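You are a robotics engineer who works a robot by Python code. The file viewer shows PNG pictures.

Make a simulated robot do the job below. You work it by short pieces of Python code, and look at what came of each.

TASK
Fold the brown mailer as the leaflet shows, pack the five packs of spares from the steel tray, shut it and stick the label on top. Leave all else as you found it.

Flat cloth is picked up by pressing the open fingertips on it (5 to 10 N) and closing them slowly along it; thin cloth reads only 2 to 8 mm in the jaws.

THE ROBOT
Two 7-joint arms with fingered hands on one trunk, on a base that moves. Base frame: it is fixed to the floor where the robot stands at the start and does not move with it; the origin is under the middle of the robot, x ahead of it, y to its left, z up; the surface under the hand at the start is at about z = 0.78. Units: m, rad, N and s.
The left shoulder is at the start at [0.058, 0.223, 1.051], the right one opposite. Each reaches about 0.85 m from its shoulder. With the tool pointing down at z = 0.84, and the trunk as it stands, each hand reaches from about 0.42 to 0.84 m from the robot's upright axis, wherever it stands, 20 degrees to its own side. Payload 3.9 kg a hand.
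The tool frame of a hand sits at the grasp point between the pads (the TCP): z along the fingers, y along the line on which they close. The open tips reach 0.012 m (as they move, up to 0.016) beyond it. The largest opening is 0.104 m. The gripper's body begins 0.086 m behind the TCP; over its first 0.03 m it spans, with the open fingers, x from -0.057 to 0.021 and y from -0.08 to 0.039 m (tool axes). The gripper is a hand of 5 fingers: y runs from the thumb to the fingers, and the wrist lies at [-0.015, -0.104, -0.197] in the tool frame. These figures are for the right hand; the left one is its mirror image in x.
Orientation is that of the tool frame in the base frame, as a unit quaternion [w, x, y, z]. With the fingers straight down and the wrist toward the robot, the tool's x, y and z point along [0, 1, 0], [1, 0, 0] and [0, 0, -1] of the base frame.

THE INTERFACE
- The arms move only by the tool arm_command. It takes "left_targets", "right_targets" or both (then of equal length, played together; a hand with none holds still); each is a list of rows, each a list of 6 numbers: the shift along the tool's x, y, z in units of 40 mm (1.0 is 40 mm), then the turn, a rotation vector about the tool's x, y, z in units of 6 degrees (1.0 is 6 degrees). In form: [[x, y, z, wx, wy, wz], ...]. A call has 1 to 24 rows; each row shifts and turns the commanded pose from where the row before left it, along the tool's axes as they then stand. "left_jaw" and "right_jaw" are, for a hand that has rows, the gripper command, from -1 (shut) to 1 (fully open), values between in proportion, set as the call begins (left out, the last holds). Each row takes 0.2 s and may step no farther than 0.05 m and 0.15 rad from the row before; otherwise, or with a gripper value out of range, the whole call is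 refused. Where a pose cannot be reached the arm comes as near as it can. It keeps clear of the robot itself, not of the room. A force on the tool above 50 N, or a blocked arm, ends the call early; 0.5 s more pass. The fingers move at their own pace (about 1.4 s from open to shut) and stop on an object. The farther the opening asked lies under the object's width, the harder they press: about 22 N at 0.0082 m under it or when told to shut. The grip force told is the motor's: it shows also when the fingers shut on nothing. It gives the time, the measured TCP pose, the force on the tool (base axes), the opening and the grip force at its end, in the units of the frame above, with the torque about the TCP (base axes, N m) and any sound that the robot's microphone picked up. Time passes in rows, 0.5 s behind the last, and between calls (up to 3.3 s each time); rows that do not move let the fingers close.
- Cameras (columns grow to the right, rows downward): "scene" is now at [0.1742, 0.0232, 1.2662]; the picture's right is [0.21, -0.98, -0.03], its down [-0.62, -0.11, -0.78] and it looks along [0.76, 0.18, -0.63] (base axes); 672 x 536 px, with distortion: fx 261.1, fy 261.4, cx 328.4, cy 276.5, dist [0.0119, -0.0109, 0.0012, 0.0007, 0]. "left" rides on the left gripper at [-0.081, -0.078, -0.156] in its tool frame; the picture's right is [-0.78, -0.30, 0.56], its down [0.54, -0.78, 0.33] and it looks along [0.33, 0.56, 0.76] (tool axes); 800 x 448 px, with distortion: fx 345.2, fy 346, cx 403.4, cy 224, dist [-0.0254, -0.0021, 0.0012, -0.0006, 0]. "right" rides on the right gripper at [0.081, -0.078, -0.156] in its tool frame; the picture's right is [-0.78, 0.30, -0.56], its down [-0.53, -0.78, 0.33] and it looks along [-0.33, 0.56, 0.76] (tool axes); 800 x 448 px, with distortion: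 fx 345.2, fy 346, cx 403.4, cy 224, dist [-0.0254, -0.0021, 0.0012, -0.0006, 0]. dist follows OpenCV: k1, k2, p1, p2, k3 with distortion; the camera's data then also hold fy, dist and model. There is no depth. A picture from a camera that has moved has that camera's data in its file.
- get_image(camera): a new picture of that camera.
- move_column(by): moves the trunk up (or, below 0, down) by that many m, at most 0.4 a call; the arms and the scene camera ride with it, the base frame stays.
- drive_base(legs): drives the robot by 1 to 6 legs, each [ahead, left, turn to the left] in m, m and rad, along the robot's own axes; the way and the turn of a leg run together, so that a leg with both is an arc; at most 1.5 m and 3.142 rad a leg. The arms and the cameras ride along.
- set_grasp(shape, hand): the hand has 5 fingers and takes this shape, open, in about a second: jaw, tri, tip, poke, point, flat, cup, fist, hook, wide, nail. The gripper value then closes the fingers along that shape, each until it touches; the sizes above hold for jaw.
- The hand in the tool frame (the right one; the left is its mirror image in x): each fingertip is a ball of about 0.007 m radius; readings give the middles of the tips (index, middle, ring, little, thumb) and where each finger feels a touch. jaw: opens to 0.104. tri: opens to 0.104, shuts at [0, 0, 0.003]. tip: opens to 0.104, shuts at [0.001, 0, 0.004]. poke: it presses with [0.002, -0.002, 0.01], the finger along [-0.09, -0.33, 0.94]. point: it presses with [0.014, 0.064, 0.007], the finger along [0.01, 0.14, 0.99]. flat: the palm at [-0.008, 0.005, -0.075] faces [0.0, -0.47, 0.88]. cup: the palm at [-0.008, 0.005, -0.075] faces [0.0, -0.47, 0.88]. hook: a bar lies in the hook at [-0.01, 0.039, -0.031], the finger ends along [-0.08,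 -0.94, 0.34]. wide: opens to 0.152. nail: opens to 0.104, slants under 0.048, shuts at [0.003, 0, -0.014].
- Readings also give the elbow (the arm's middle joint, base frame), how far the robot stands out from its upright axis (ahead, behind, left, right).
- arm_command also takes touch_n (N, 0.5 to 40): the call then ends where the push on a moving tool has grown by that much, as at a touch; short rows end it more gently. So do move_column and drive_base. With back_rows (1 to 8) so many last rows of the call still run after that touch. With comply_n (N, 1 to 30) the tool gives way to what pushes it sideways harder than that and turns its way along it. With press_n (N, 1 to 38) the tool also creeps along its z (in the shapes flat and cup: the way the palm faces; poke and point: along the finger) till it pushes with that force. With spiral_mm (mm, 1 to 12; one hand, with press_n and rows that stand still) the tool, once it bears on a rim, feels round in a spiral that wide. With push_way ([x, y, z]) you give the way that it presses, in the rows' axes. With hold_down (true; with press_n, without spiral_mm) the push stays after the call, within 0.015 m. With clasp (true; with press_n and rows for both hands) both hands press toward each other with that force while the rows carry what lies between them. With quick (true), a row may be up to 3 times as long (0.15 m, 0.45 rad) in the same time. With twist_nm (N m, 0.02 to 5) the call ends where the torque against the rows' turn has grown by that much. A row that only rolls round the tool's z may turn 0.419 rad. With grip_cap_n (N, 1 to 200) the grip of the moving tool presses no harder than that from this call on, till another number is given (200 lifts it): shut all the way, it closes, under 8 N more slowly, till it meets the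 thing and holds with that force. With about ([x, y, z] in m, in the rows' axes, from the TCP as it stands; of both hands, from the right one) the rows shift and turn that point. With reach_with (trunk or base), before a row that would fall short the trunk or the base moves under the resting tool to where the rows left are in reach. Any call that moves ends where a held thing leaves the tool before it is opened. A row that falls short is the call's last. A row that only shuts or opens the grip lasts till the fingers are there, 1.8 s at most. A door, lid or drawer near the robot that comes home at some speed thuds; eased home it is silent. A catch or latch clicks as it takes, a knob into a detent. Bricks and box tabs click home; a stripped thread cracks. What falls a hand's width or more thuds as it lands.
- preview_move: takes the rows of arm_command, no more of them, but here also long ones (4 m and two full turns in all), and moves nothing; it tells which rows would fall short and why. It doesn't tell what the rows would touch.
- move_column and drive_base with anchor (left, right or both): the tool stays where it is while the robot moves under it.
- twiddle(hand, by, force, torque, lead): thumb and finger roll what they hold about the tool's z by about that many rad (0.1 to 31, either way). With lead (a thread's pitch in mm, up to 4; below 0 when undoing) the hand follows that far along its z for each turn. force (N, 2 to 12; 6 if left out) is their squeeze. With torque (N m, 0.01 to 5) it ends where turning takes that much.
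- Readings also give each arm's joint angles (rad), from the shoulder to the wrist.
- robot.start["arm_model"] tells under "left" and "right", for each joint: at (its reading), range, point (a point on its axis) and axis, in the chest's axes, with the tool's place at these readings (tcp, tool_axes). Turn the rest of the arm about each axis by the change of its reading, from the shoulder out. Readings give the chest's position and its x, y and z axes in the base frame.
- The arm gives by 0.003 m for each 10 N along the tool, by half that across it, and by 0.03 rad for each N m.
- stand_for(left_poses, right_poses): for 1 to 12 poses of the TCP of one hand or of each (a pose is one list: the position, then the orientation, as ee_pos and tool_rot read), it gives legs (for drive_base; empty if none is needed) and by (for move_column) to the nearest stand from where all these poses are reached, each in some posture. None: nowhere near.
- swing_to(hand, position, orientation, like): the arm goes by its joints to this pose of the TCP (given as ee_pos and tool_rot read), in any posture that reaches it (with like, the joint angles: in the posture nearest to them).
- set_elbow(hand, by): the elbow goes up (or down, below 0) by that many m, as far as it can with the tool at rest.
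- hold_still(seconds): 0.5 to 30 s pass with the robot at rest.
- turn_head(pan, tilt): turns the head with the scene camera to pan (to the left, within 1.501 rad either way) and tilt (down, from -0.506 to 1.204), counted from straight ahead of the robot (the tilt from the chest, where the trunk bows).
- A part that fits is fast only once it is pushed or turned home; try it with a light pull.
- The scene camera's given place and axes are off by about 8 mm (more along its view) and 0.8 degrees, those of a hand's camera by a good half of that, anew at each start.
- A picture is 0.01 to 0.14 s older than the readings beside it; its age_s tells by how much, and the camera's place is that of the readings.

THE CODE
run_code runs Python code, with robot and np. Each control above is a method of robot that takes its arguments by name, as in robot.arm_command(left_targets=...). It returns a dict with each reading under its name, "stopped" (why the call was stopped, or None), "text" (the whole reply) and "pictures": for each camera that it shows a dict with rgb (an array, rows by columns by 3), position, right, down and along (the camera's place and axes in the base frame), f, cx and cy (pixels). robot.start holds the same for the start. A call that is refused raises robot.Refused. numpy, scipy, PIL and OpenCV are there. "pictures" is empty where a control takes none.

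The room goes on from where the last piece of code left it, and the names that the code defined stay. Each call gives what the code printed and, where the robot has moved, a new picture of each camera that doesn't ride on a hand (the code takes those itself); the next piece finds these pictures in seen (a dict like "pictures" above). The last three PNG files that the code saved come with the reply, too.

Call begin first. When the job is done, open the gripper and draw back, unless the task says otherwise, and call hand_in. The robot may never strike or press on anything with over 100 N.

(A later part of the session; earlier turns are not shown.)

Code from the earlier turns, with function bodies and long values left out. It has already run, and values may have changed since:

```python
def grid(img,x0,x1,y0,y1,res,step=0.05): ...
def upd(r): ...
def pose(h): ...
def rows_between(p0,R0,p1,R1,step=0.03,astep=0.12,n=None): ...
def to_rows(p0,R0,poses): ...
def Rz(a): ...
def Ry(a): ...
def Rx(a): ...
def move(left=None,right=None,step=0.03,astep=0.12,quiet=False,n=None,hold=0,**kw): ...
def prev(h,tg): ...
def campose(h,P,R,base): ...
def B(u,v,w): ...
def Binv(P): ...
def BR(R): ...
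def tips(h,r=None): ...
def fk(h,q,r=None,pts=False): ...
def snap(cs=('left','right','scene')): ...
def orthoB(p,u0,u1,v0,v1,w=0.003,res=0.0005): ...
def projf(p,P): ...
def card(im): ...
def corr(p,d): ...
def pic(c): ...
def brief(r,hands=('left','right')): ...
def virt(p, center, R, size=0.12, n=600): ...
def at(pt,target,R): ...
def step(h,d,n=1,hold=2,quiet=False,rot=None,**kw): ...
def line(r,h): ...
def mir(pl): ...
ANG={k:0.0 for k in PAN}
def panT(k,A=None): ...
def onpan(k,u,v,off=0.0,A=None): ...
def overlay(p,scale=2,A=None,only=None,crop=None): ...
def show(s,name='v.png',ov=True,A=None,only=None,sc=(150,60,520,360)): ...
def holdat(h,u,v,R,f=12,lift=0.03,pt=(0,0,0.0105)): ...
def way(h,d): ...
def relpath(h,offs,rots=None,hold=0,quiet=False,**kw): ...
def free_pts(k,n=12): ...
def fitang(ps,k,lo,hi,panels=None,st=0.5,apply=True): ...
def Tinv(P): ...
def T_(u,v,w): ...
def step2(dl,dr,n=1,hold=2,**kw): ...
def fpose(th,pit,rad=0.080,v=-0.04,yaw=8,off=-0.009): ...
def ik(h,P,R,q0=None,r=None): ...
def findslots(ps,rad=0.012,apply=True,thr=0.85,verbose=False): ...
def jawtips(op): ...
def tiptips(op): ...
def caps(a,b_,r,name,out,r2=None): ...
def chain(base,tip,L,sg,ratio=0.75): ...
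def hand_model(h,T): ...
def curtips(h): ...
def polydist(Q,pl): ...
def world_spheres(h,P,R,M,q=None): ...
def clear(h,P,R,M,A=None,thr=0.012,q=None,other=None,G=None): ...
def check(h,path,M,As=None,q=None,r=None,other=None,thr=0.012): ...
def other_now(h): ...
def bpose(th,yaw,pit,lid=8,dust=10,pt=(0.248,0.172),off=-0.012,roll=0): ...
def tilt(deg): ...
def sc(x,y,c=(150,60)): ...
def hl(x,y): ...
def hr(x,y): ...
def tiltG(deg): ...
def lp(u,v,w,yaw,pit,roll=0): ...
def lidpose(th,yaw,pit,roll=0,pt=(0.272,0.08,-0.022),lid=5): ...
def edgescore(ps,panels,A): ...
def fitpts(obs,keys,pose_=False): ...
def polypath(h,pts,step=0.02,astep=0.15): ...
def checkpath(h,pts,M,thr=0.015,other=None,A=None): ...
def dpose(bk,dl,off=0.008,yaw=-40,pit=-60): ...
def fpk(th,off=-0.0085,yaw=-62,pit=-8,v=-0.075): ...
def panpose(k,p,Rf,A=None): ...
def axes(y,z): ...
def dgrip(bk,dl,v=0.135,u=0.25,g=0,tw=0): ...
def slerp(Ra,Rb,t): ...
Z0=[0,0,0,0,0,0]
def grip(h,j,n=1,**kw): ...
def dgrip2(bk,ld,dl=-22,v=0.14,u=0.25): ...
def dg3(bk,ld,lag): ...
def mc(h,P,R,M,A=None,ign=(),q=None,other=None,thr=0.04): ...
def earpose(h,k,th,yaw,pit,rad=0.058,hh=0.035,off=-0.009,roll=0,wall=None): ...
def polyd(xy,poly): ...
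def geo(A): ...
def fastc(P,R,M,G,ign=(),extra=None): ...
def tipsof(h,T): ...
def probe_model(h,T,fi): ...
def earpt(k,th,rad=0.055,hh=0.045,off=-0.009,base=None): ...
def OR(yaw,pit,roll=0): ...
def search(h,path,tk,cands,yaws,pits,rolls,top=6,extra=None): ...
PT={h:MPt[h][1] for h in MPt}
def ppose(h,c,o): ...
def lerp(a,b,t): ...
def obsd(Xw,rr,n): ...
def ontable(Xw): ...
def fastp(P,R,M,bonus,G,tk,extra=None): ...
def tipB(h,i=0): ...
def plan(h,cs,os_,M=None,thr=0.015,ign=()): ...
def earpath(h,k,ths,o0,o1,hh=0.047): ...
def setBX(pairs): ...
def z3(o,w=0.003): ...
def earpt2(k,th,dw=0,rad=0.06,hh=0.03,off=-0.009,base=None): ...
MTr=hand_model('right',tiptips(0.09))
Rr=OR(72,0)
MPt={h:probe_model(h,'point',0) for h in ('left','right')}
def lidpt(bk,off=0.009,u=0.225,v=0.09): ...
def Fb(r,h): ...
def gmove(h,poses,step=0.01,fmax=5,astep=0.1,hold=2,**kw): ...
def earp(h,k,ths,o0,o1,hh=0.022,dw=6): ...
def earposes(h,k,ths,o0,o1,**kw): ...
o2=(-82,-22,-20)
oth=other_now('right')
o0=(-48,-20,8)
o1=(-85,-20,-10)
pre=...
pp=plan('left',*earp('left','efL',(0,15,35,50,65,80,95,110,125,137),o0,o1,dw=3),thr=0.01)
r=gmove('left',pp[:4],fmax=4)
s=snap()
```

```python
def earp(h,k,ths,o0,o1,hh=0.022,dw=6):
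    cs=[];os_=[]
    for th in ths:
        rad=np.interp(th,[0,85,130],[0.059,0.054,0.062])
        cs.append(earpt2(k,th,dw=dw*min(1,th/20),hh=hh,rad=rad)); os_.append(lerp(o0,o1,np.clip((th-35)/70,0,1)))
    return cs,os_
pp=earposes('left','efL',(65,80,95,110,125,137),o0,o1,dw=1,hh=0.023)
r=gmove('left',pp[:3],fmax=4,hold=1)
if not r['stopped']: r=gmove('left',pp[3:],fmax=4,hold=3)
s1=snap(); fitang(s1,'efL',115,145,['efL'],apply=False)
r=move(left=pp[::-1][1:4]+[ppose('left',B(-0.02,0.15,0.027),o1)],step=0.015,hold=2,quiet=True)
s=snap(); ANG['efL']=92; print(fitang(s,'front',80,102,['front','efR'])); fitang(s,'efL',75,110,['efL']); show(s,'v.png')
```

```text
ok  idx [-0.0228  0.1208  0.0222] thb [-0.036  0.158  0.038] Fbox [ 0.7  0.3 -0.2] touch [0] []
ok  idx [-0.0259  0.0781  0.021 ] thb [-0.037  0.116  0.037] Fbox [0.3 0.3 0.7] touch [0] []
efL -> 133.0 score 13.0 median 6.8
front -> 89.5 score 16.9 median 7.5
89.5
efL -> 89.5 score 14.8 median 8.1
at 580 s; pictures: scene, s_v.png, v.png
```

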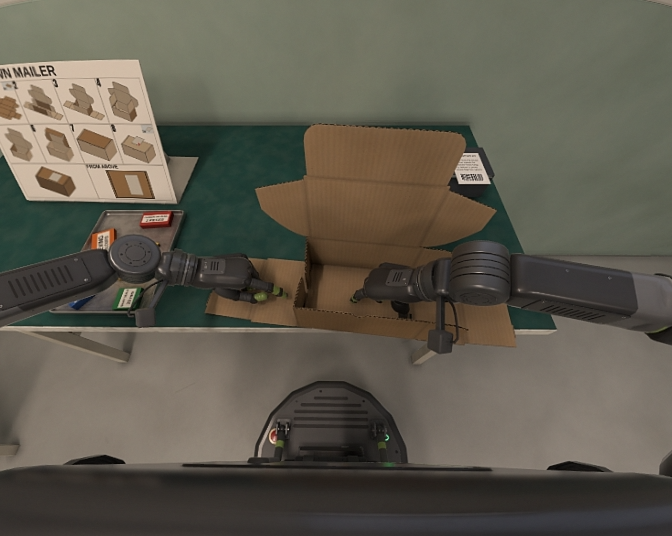

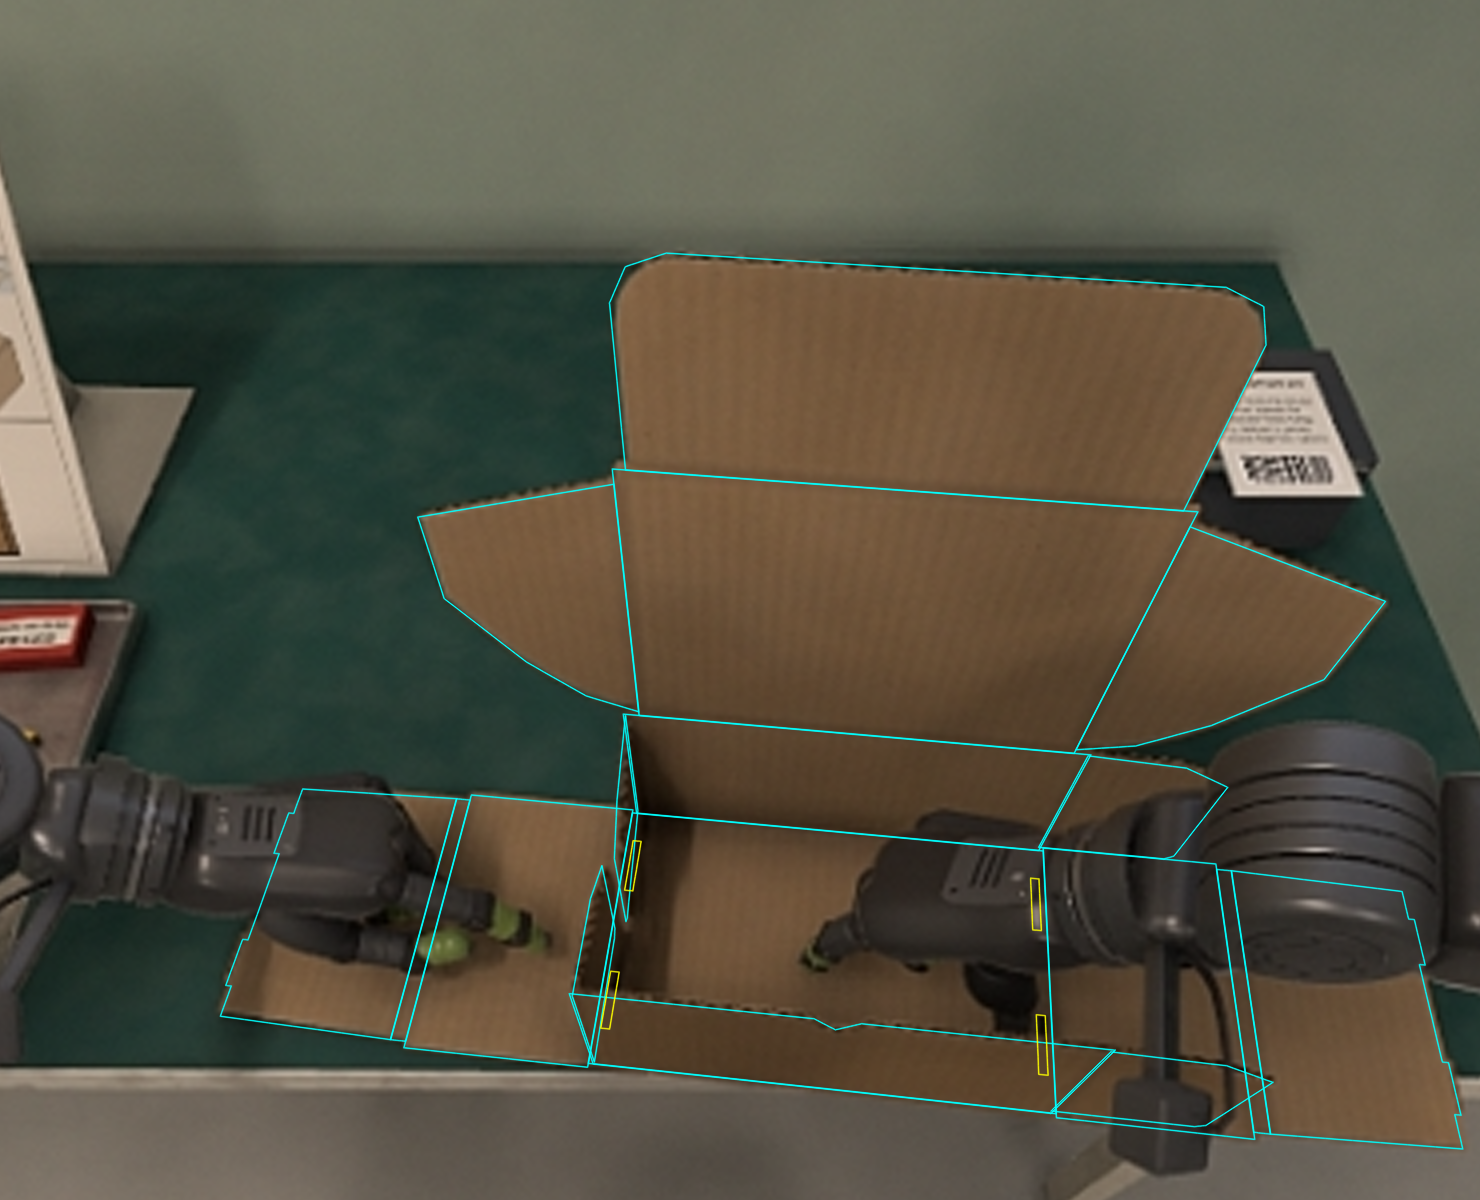

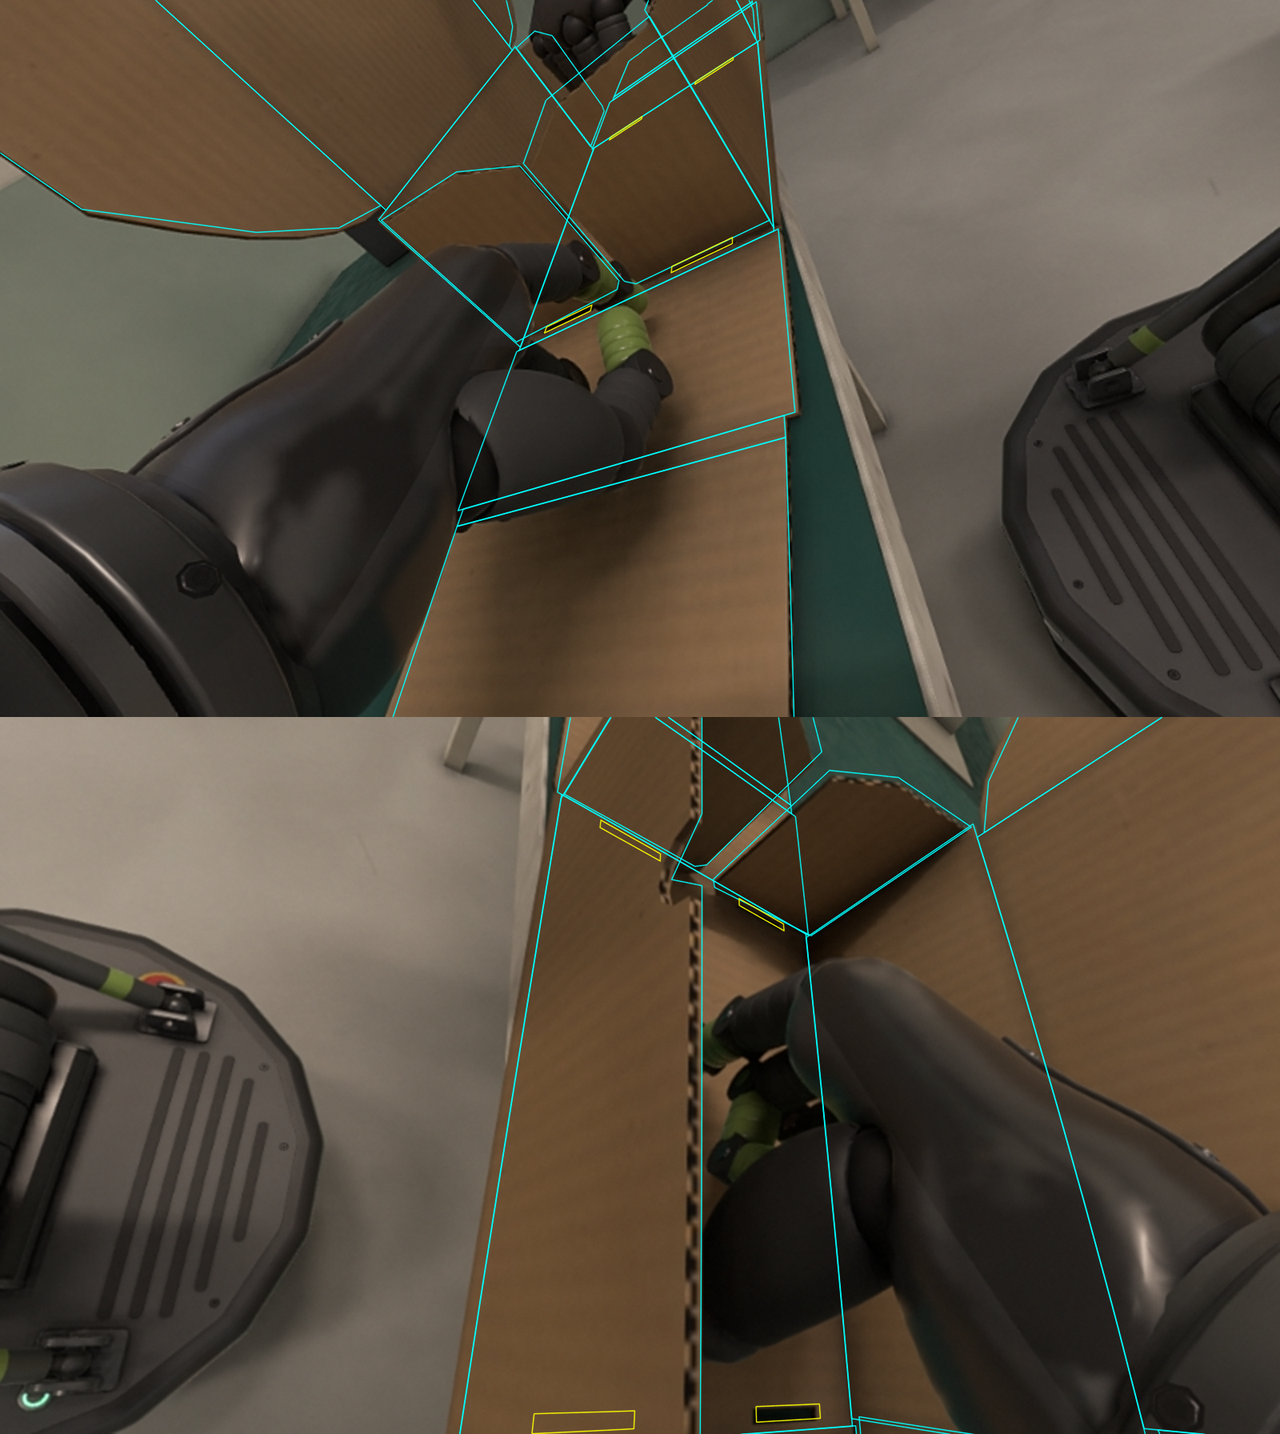

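```python
ANG['efL']=91; ANG['ebL']=94; ANG['front']=89
r=move(left=[ppose('left',B(-0.02,0.2,0.06),o1),ppose('left',B(-0.02,0.2,0.15),(-78,-10,-5))],step=0.025,hold=1,quiet=True)
r=robot.set_grasp(shape='tip',hand='left'); upd(r)
r=grip('left',0.35)
r=step('right',(0,0,0.012),n=2,hold=0,quiet=True)
pts=[(B(-0.026,-0.045,0.12),Rr),(B(-0.03,-0.15,0.14),Rr),(B(-0.01,-0.30,0.14),OR(85,-10))]
print(checkpath('right',pts,MTr,thr=0.008))
r=move(right=pts,step=0.03,hold=1,quiet=True)
r=robot.set_grasp(shape='point',hand='right'); upd(r)
MTl7=hand_model('left',tiptips(0.07))
Rl=OR(-75,0)
ptsL=[(B(-0.025,0.15,0.135),Rl),(B(-0.02,0.025,0.135),Rl),(B(-0.018,0.025,0.025),Rl)]
print(checkpath('left',ptsL,MTl7,thr=0.012,other=other_now('right')))
```

```text
l tcp [-0.0261  0.2712  0.1365] idx [-0.0138  0.2306  0.1398] thb [-0.0379  0.3081  0.1267] F [-0.1  0.   0. ]  {'stops so far': '1, the hardest at 52 N'}
None None None
path checked, 0 remarks; end q [ 1.33  1.72 -1.34  2.    2.37 -1.16 -1.32]
0
  18 [-0.018  0.025  0.025]  thumb3/base:10 index3/base:11
path checked, 1 remarks; end q [ 1.36  0.57 -1.64  2.1   1.13 -0.87  0.19]
1
at 591 s; pictures: scene
```

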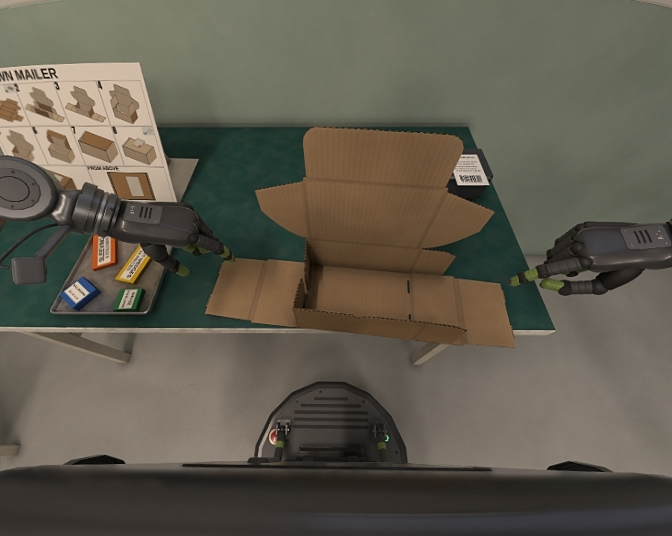

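```python
r=move(left=ptsL,step=0.025,hold=1,quiet=True)
r=step('left',(0,0,-0.016),n=4,hold=0,touch_n=2,quiet=True)
r=robot.arm_command(left_targets=[Z0]*10,press_n=16,hold_down=True); upd(r); line(r,'left')
s=snap(); findslots(s,rad=0.005,thr=0.9,apply=False)
fitang(s,'back',80,102,['back','ebR','lid','tuck','dR']); fitang(s,'front',80,102,['front','efR'])
show(s,'v.png')
oth=other_now('left')
for k,thl in (('ebR',((0,15,30,50),(50,70,95,137))),('efR',((0,15,30,50),(70,95,115,137)))):
  for ths in thl:
    print(k,ths)
    base=dict(ANG,ebR=94) if k=='efR' else dict(ANG)
    path=[earpt2(k,th,dw=4 if th>0 else 0,hh=0.023,base=base) for th in ths]
    if ths[0]==0: path=[(B(0.105*(1 if k=='ebR' else -1),-0.174,0.024),base)]+path
    search('right',path,[k],[('point',0)],range(15,151,15),(-10,-20,-30,-40),(-45,-30,-15,0,15,30,45,60,75),top=5,extra=oth)
```

```text
l tcp [-0.0171  0.0237  0.0149] idx [-0.0065 -0.0174  0.011 ] thb [-0.0292  0.0692  0.0125] F [ 0.3 -1.3 13.7] STOP {'stops so far': '1, the hardest at 52 N'}
too few slots [[ 0.0405 -0.1118]
 [ 0.0405 -0.1118]
 [ 0.0405 -0.1118]] [[ 0.0405 -0.1138]
 [ 0.04   -0.1123]
 [ 0.0415 -0.1128]]
back -> 90.5 score 98.9 median 42.8
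front -> 91.0 score 32.8 median 18.9
ebR (0, 15, 30, 50)
point 0 (np.float64(14.0), 150, -10, 15, 'index3/oR@4')
point 0 (np.float64(14.0), 150, -10, 0, 'index3/oR@4')
point 0 (np.float64(14.0), 150, -10, -15, 'index3/oR@4')
point 0 (np.float64(14.0), 150, -20, 60, 'index3/oR@4')
point 0 (np.float64(14.0), 150, -20, 45, 'index3/oR@4')
ebR (50, 70, 95, 137)
point 0 (np.float64(13.2), 120, -30, 75, 'index3/base@3')
point 0 (np.float64(13.2), 105, -20, 60, 'index3/base@3')
point 0 (np.float64(13.2), 105, -20, 45, 'index3/base@3')
point 0 (np.float64(13.2), 105, -20, 30, 'index3/base@3')
point 0 (np.float64(13.2), 90, -20, 30, 'index3/base@3')
efR (0, 15, 30, 50)
point 0 (np.float64(14.0), 45, -20, 0, 'index3/oR@4')
point 0 (np.float64(14.0), 45, -20, -15, 'index3/oR@4')
point 0 (np.float64(14.0), 30, -20, -30, 'index3/oR@4')
point 0 (np.float64(14.0), 30, -20, -45, 'index3/oR@4')
point 0 (np.float64(13.8), 60, -20, 15, 'index2/efR@1')
efR (70, 95, 115, 137)
point 0 (np.float64(9.2), 90, -10, 15, 'index3/ebR@1')
point 0 (np.float64(9.2), 90, -20, 15, 'index3/ebR@1')
point 0 (np.float64(9.2), 75, -20, 0, 'index3/ebR@1')
point 0 (np.float64(9.0), 105, -10, 30, 'index1/ebR@2')
point 0 (np.float64(8.4), 75, -10, 0, 'index1/efR@3')
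at 599 s; pictures: scene, s_v.png, v.png
```

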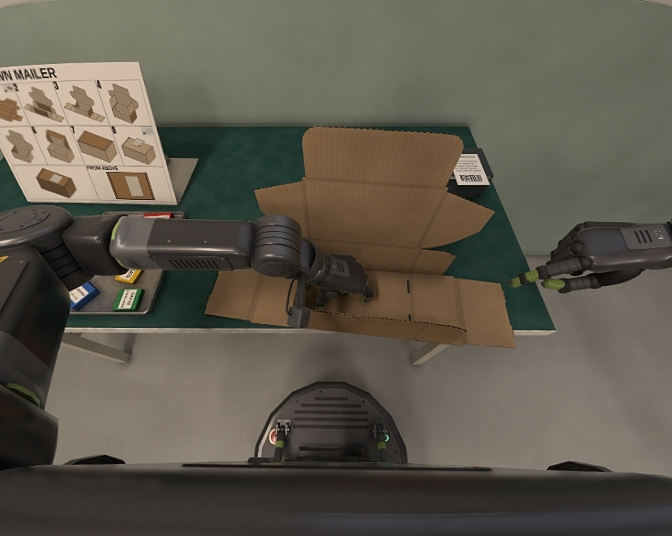

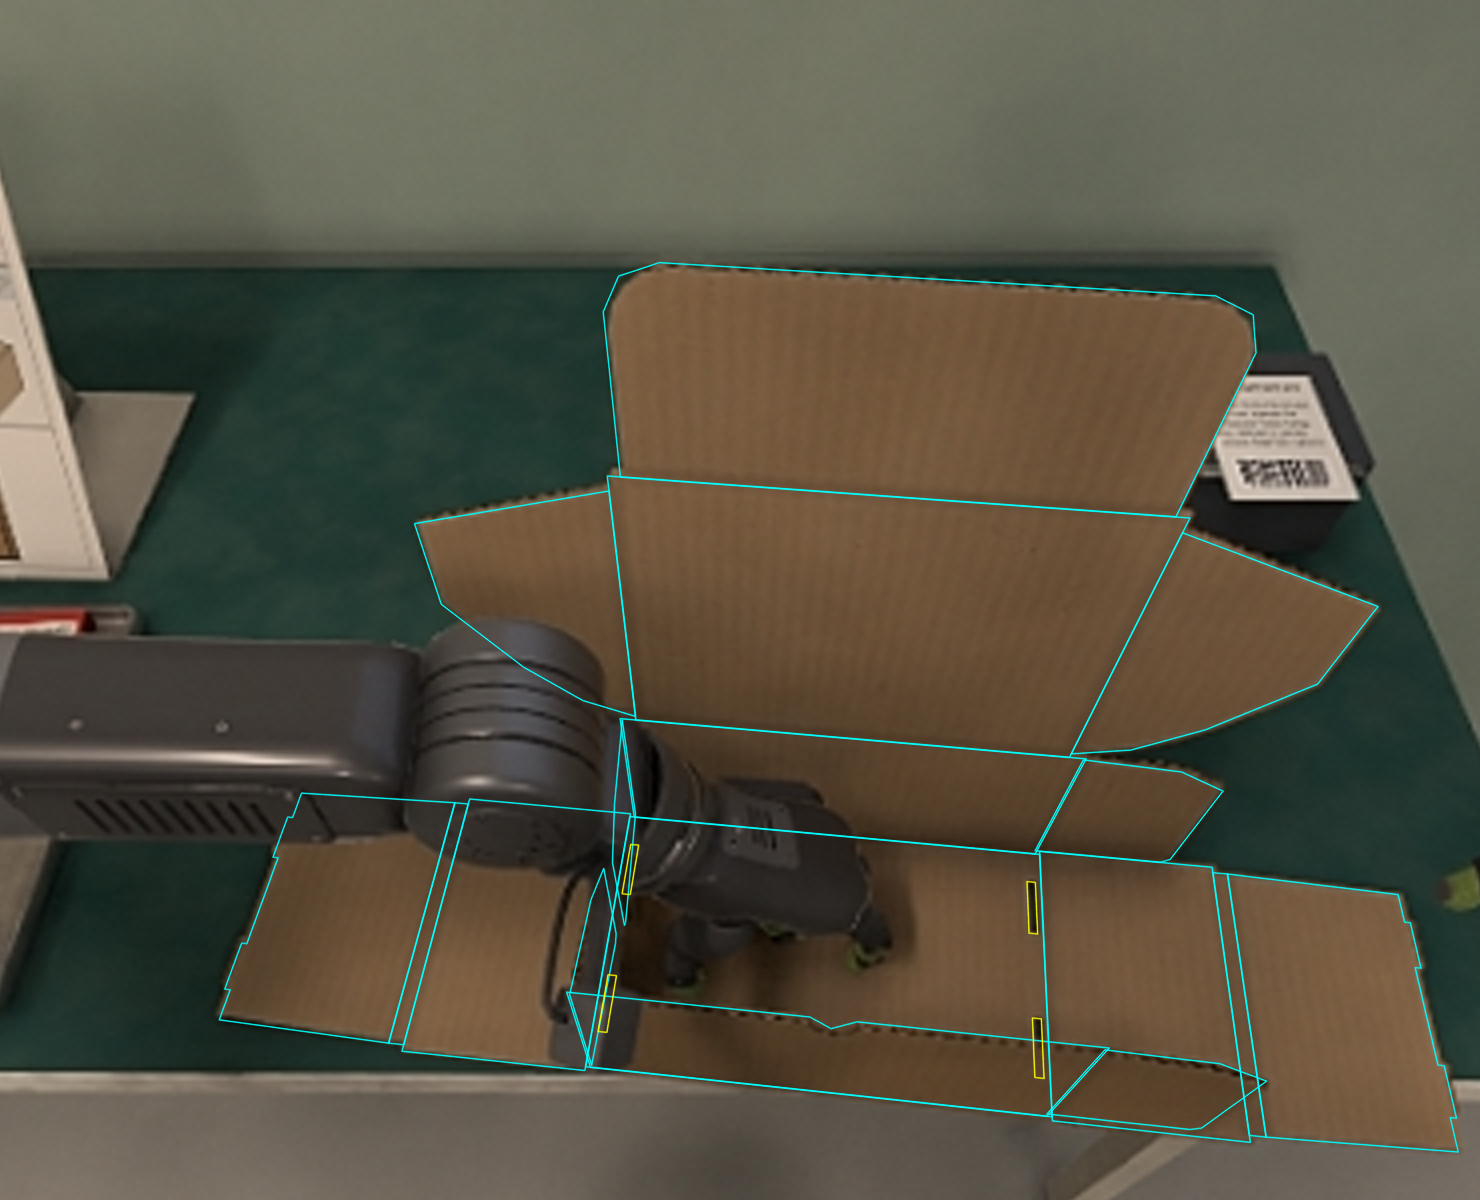

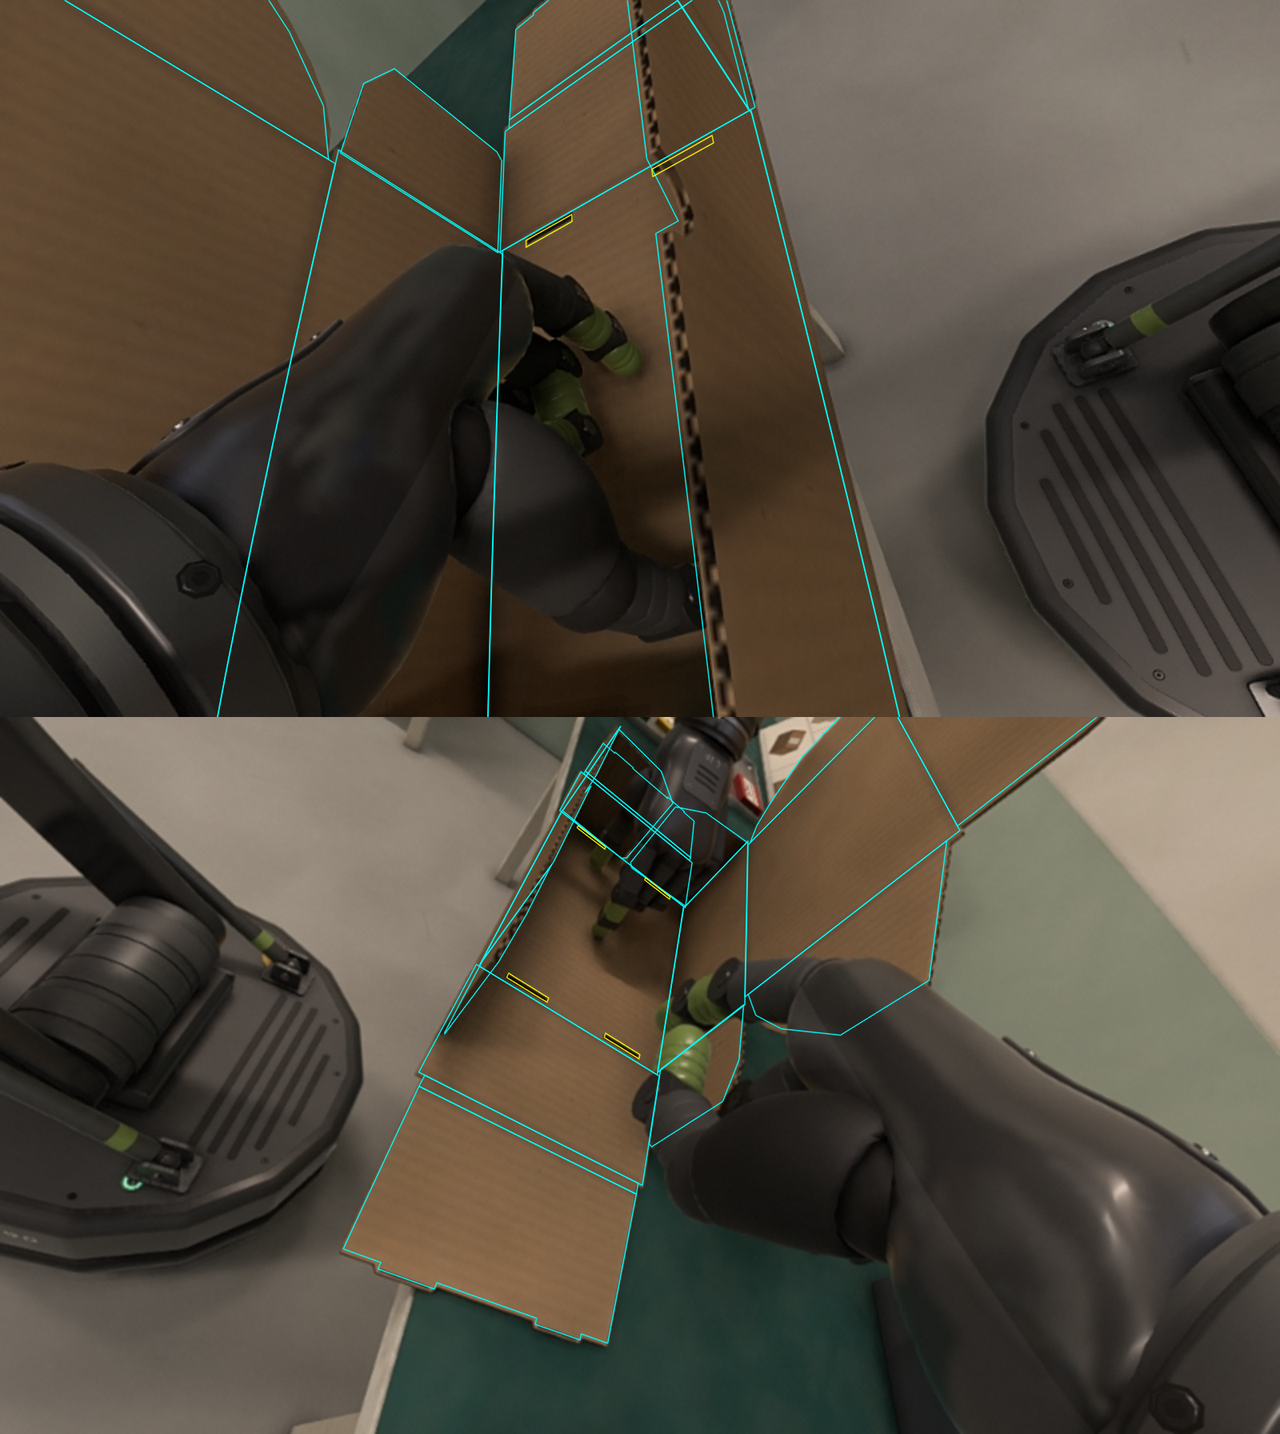

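```python
print(r['text'][:1500])
r=robot.arm_command(left_targets=[Z0]*8,press_n=16,hold_down=True); upd(r); line(r,'left'); print(r['stopped'])
```

```text
time: 599.0
left_ee_pos: [0.3636, 0.222, 0.7949]
left_tool_rot: [0.0, 1.0, -0.007, -0.002]
left_contact_force: [0.6, 1.3, 0.9]
left_mean force: [-0.02, -1.35, 13.71]
left_wrist_torque: [-0.01, 0.03, 0.0]
left_opening: 0.0722
left_finger_force: 0.1
left_shape: tip
left_fingertips: [[-0.0002, 0.0424, 0.0039], [0.0091, -0.004, -0.0468], [0.0246, -0.0064, -0.055], [0.037, -0.0082, -0.0615], [-0.0001, -0.0471, 0.0024]]
left_joint angles: [1.339, 0.562, -1.637, 2.079, 1.115, -0.857, 0.169]
left_elbow: [0.4046, 0.6294, 1.0212]
right_ee_pos: [0.287, -0.0942, 0.9197]
right_tool_rot: [0.016, 0.176, 0.98, 0.086]
right_contact_force: [-0.2, -0.1, 0.4]
right_mean force: [-0.07, -0.03, -0.13]
right_wrist_torque: [-0.02, 0.0, 0.01]
right_opening: 0.0958
right_finger_force: 0.0
right_shape: point
right_fingertips: [[0.0138, 0.0621, 0.0004], [-0.0097, -0.0073, -0.057], [-0.0243, -0.0105, -0.0631], [-0.0371, -0.0102, -0.0678], [0.018, 0.0313, -0.0269]]
right_joint angles: [1.304, 1.719, -1.309, 1.988, 2.375, -1.162, -1.328]
right_elbow: [-0.0491, -0.2364, 1.1302]
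left joints allow a turn about the tool's z of: [3.316, -2.443]
trunk travel left (down, up): [-0.233, 0.159]
robot x, y, heading: [0.035, 0.3074, -0.173]
stands out: [0.405, 0.402, 0.442, 0.612]
chest position: [0.0323, 0.3053, 1.1166]
chest axes: [[0.9812, -0.1698, -0.0922], [0.1706, 0.9853, 0.0013], [0.0906, -0.017, 0.9957]]
head pan, tilt: [0.002, 0.949]
stops so far: 1, the hardest at 52 N
stopped in row 9 (left hand): the held t
l tcp [-0.0171  0.023   0.0136] idx [-0.0059 -0.0178  0.0105] thb [-0.0277  0.0654  0.0108] F [-0.9  2.2 15. ]  {'left_still pressing with': 16, 'left_touch': [[-0.0033, 0.046, 0.0113], None, None, None, [-0.0026, -0.0489, 0.0112]], 'stops so far': '1, the hardest at 52 N'}
None
at 601 s; pictures: scene
```

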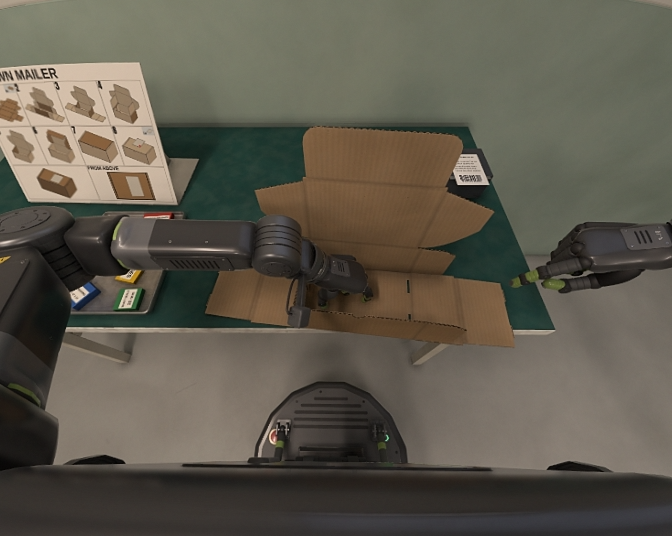

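```python
ANG['front']=89.5
PT['right']=np.array(r['right_fingertips'][0]); print(PT)
oth=other_now('left')
o0=(138,-24,50); o1=(98,-22,34)
pre=[ppose('right',B(0.04,-0.25,0.10),(100,-18,20)),ppose('right',B(0.10,-0.23,0.065),(122,-24,40)),ppose('right',B(0.108,-0.195,0.04),o0),ppose('right',B(0.10,-0.174,0.025),o0)]
n=checkpath('right',pre,MPt['right'][0],thr=0.01,other=oth)
pp=plan('right',*earp('right','ebR',(0,15,35,50,65,80,95,110,125,137),o0,o1,dw=2,hh=0.023),thr=0.01)
x=prev('right',pre+pp)
if n==0 and 'every row' in x['text']:
    r=move(right=pre,step=0.02,hold=2,quiet=True); print(r['stopped'],tipB('right'))
    r=gmove('right',pp[:4],fmax=4)
    s=snap(); show(s,'v.png',A=dict(ANG,ebR=50,back=92))
```

```text
{'left': array([-0.0142,  0.0671, -0.0019]), 'right': array([0.0138, 0.0621, 0.0004])}
path checked, 0 remarks; end q [ 1.23  1.02 -1.48  1.22  2.45 -1.33 -1.43]
[ 0.084 -0.173  0.025]  [ 1.2  1.1 -1.4  1.3  2.4 -1.3 -1.4] index3/ebR:1 index2/ebR:6
[ 0.068 -0.172  0.025]  [ 1.2  1.1 -1.4  1.4  2.4 -1.3 -1.4] index3/ebR:0 index2/ebR:7
[ 0.049 -0.166  0.024]  [ 1.1  1.2 -1.4  1.5  2.4 -1.2 -1.4] index3/ebR:-1 index2/ebR:7
[ 0.037 -0.157  0.023]  [ 1.1  1.2 -1.4  1.6  2.4 -1.1 -1.3] index3/ebR:-2 index2/ebR:7
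[ 0.028 -0.145  0.023]  [ 1.1  1.3 -1.4  1.8  2.4 -0.9 -1.3] index3/ebR:-2 index2/ebR:7
[ 0.023 -0.132  0.023]  [ 1.   1.4 -1.5  1.9  2.4 -0.7 -1.3] index3/ebR:-3 index2/ebR:6
[ 0.018 -0.118  0.023]  [ 1.   1.4 -1.5  2.   2.4 -0.5 -1.2] index3/ebR:-3 index2/ebR:5
[ 0.017 -0.102  0.022]  [ 1.   1.4 -1.5  2.1  2.3 -0.4 -1.1] index3/ebR:-3 index2/ebR:4
[ 0.019 -0.086  0.023]  [ 1.   1.4 -1.6  2.1  2.2 -0.4 -1. ] index3/ebR:-4 index2/ebR:3
[ 0.026 -0.075  0.023]  [ 1.1  1.3 -1.6  2.1  2.1 -0.4 -0.9] index3/ebR:-3 index2/ebR:2
every row is in reach
right fingertips at the last pose, as now bent (base frame): [[0.379, 0.115, 0.804], [0.349, 0.032, 0.83], [0.358, 0.018, 0.832], [0.367, 0.009, 0.833], [0.355, 0.087, 0.82]]
None [ 0.10181262 -0.17457251  0.0274846 ]
ok  idx [ 0.0405 -0.158   0.0231] thb [ 0.038 -0.195  0.04 ] Fbox [ 0.7 -1.9 -0.2] touch [0] []
at 609 s; pictures: scene, s_v.png, v.png
```

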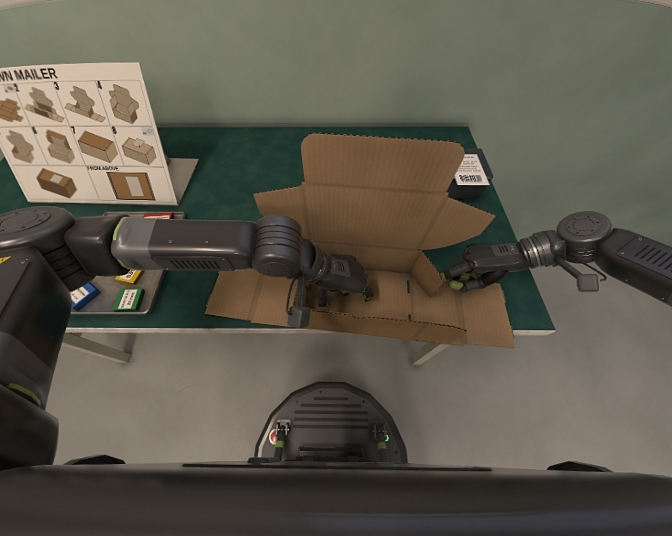

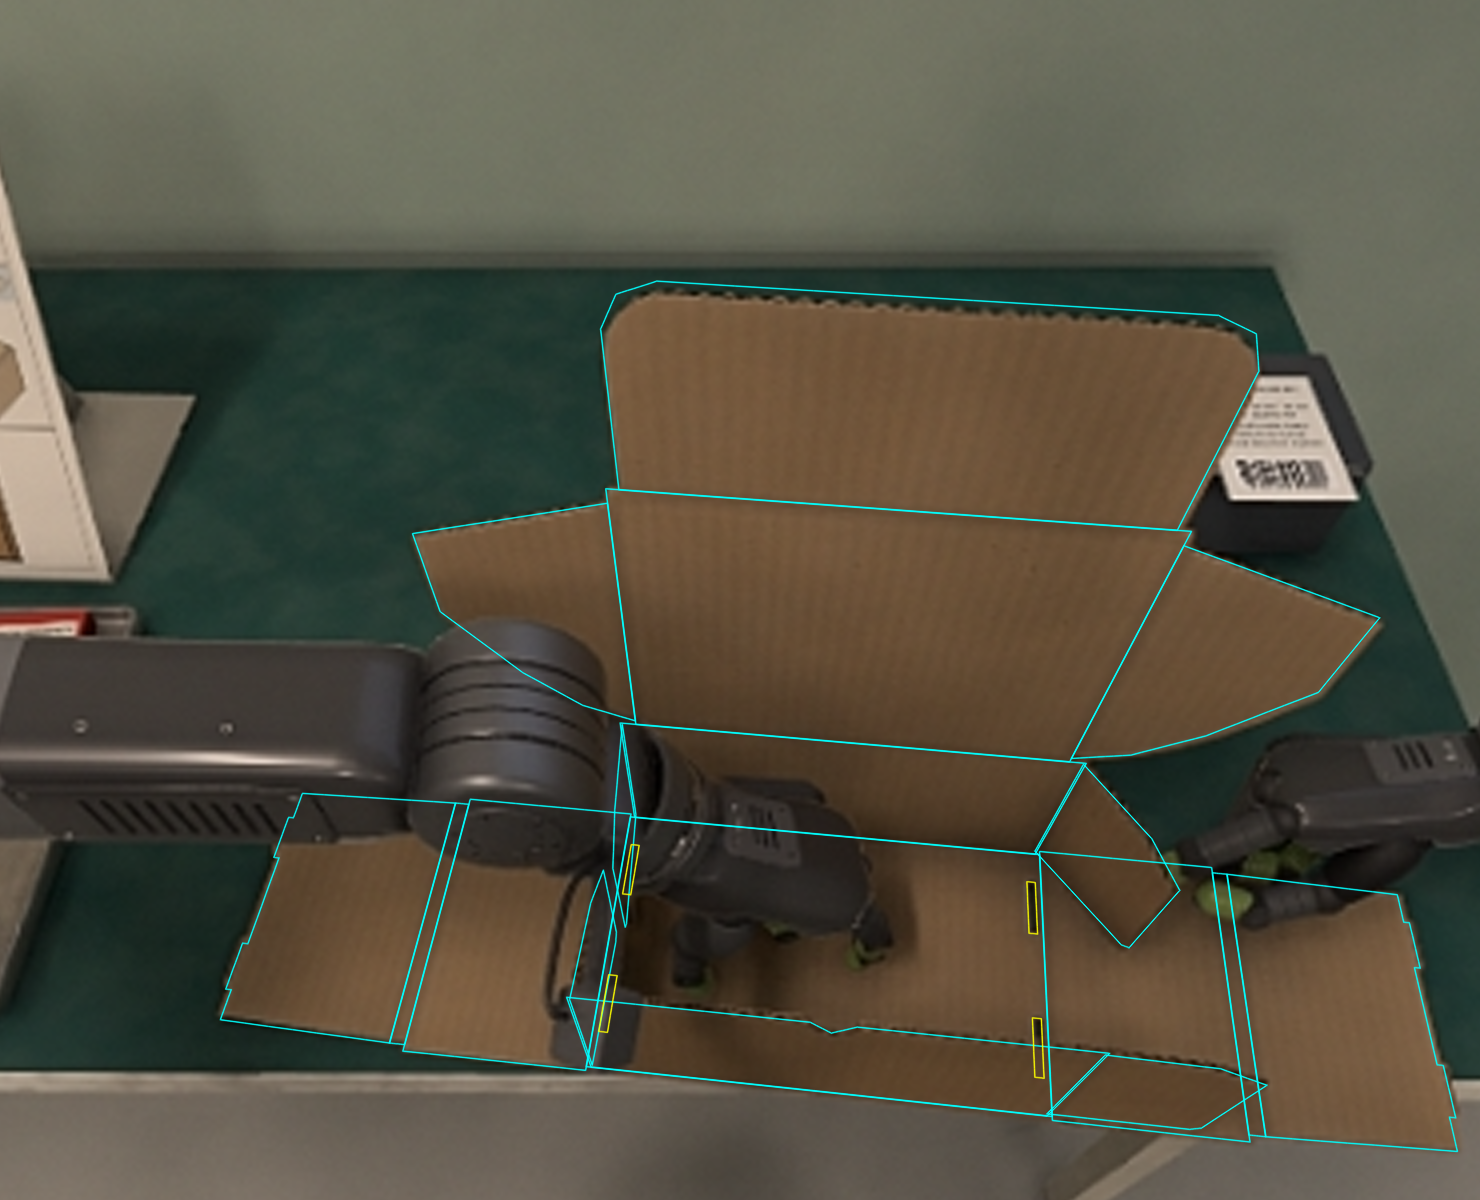

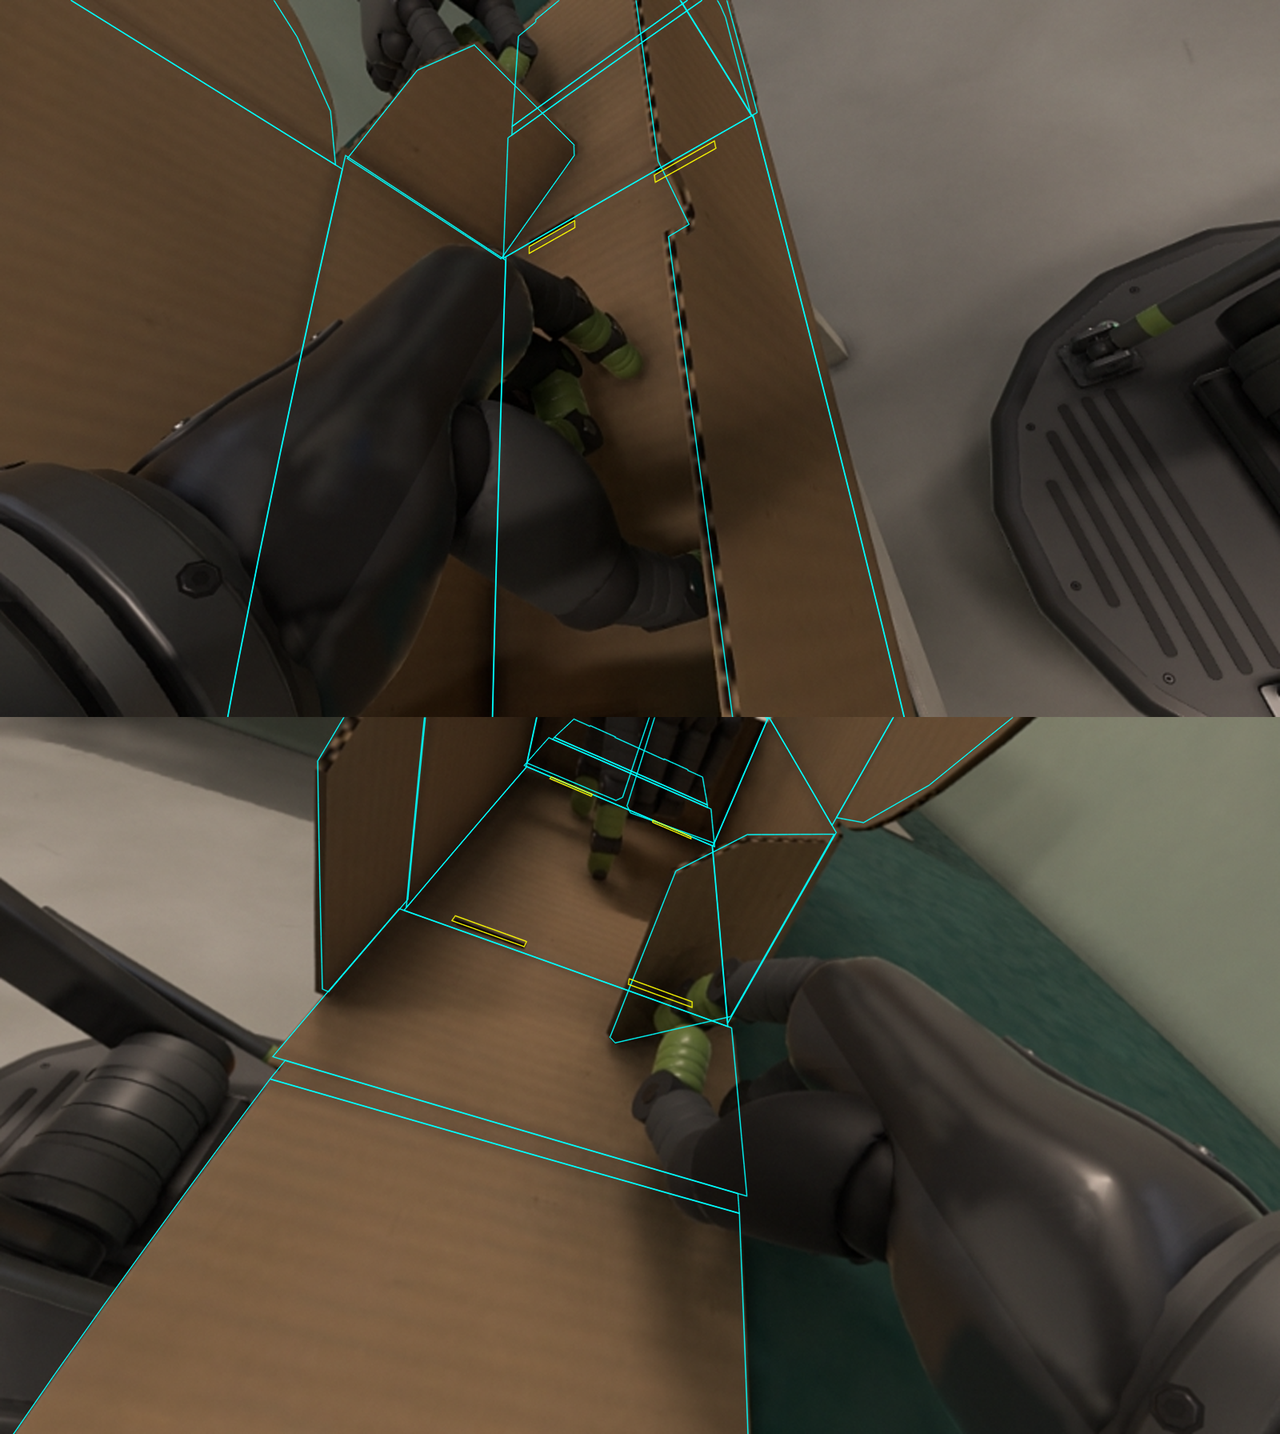

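```python
o1b=(88,-21,24)
pp=earposes('right','ebR',(65,80,95,110,125,137),o0,o1b,dw=1,hh=0.023)
r=gmove('right',pp[:3],fmax=4,hold=1)
if not r['stopped']: r=gmove('right',pp[3:],fmax=4,hold=3)
s1=snap(); fitang(s1,'ebR',115,145,['ebR'],apply=False)
r=move(right=pp[::-1][1:4]+[ppose('right',B(0.018,-0.15,0.027),o1b)],step=0.015,hold=2,quiet=True)
s=snap(); ANG['ebR']=92; print(fitang(s,'back',80,102,['back','lid','tuck','dR'])); fitang(s,'ebR',75,110,['ebR']); show(s,'v.png')
```

```text
ok  idx [ 0.0179 -0.1137  0.0243] thb [ 0.002 -0.149  0.04 ] Fbox [-1.  -1.5  0.4] touch [0] []
ok  idx [ 0.0254 -0.0796  0.0237] thb [ 0.007 -0.113  0.039] Fbox [-0.2 -2.1 -1.6] touch [0] []
ebR -> 133.5 score 12.4 median 9.6
back -> 89.5 score 63.5 median 29.8
89.5
ebR -> 90.5 score 20.1 median 8.7
at 617 s; pictures: scene, s_v.png, v.png
```

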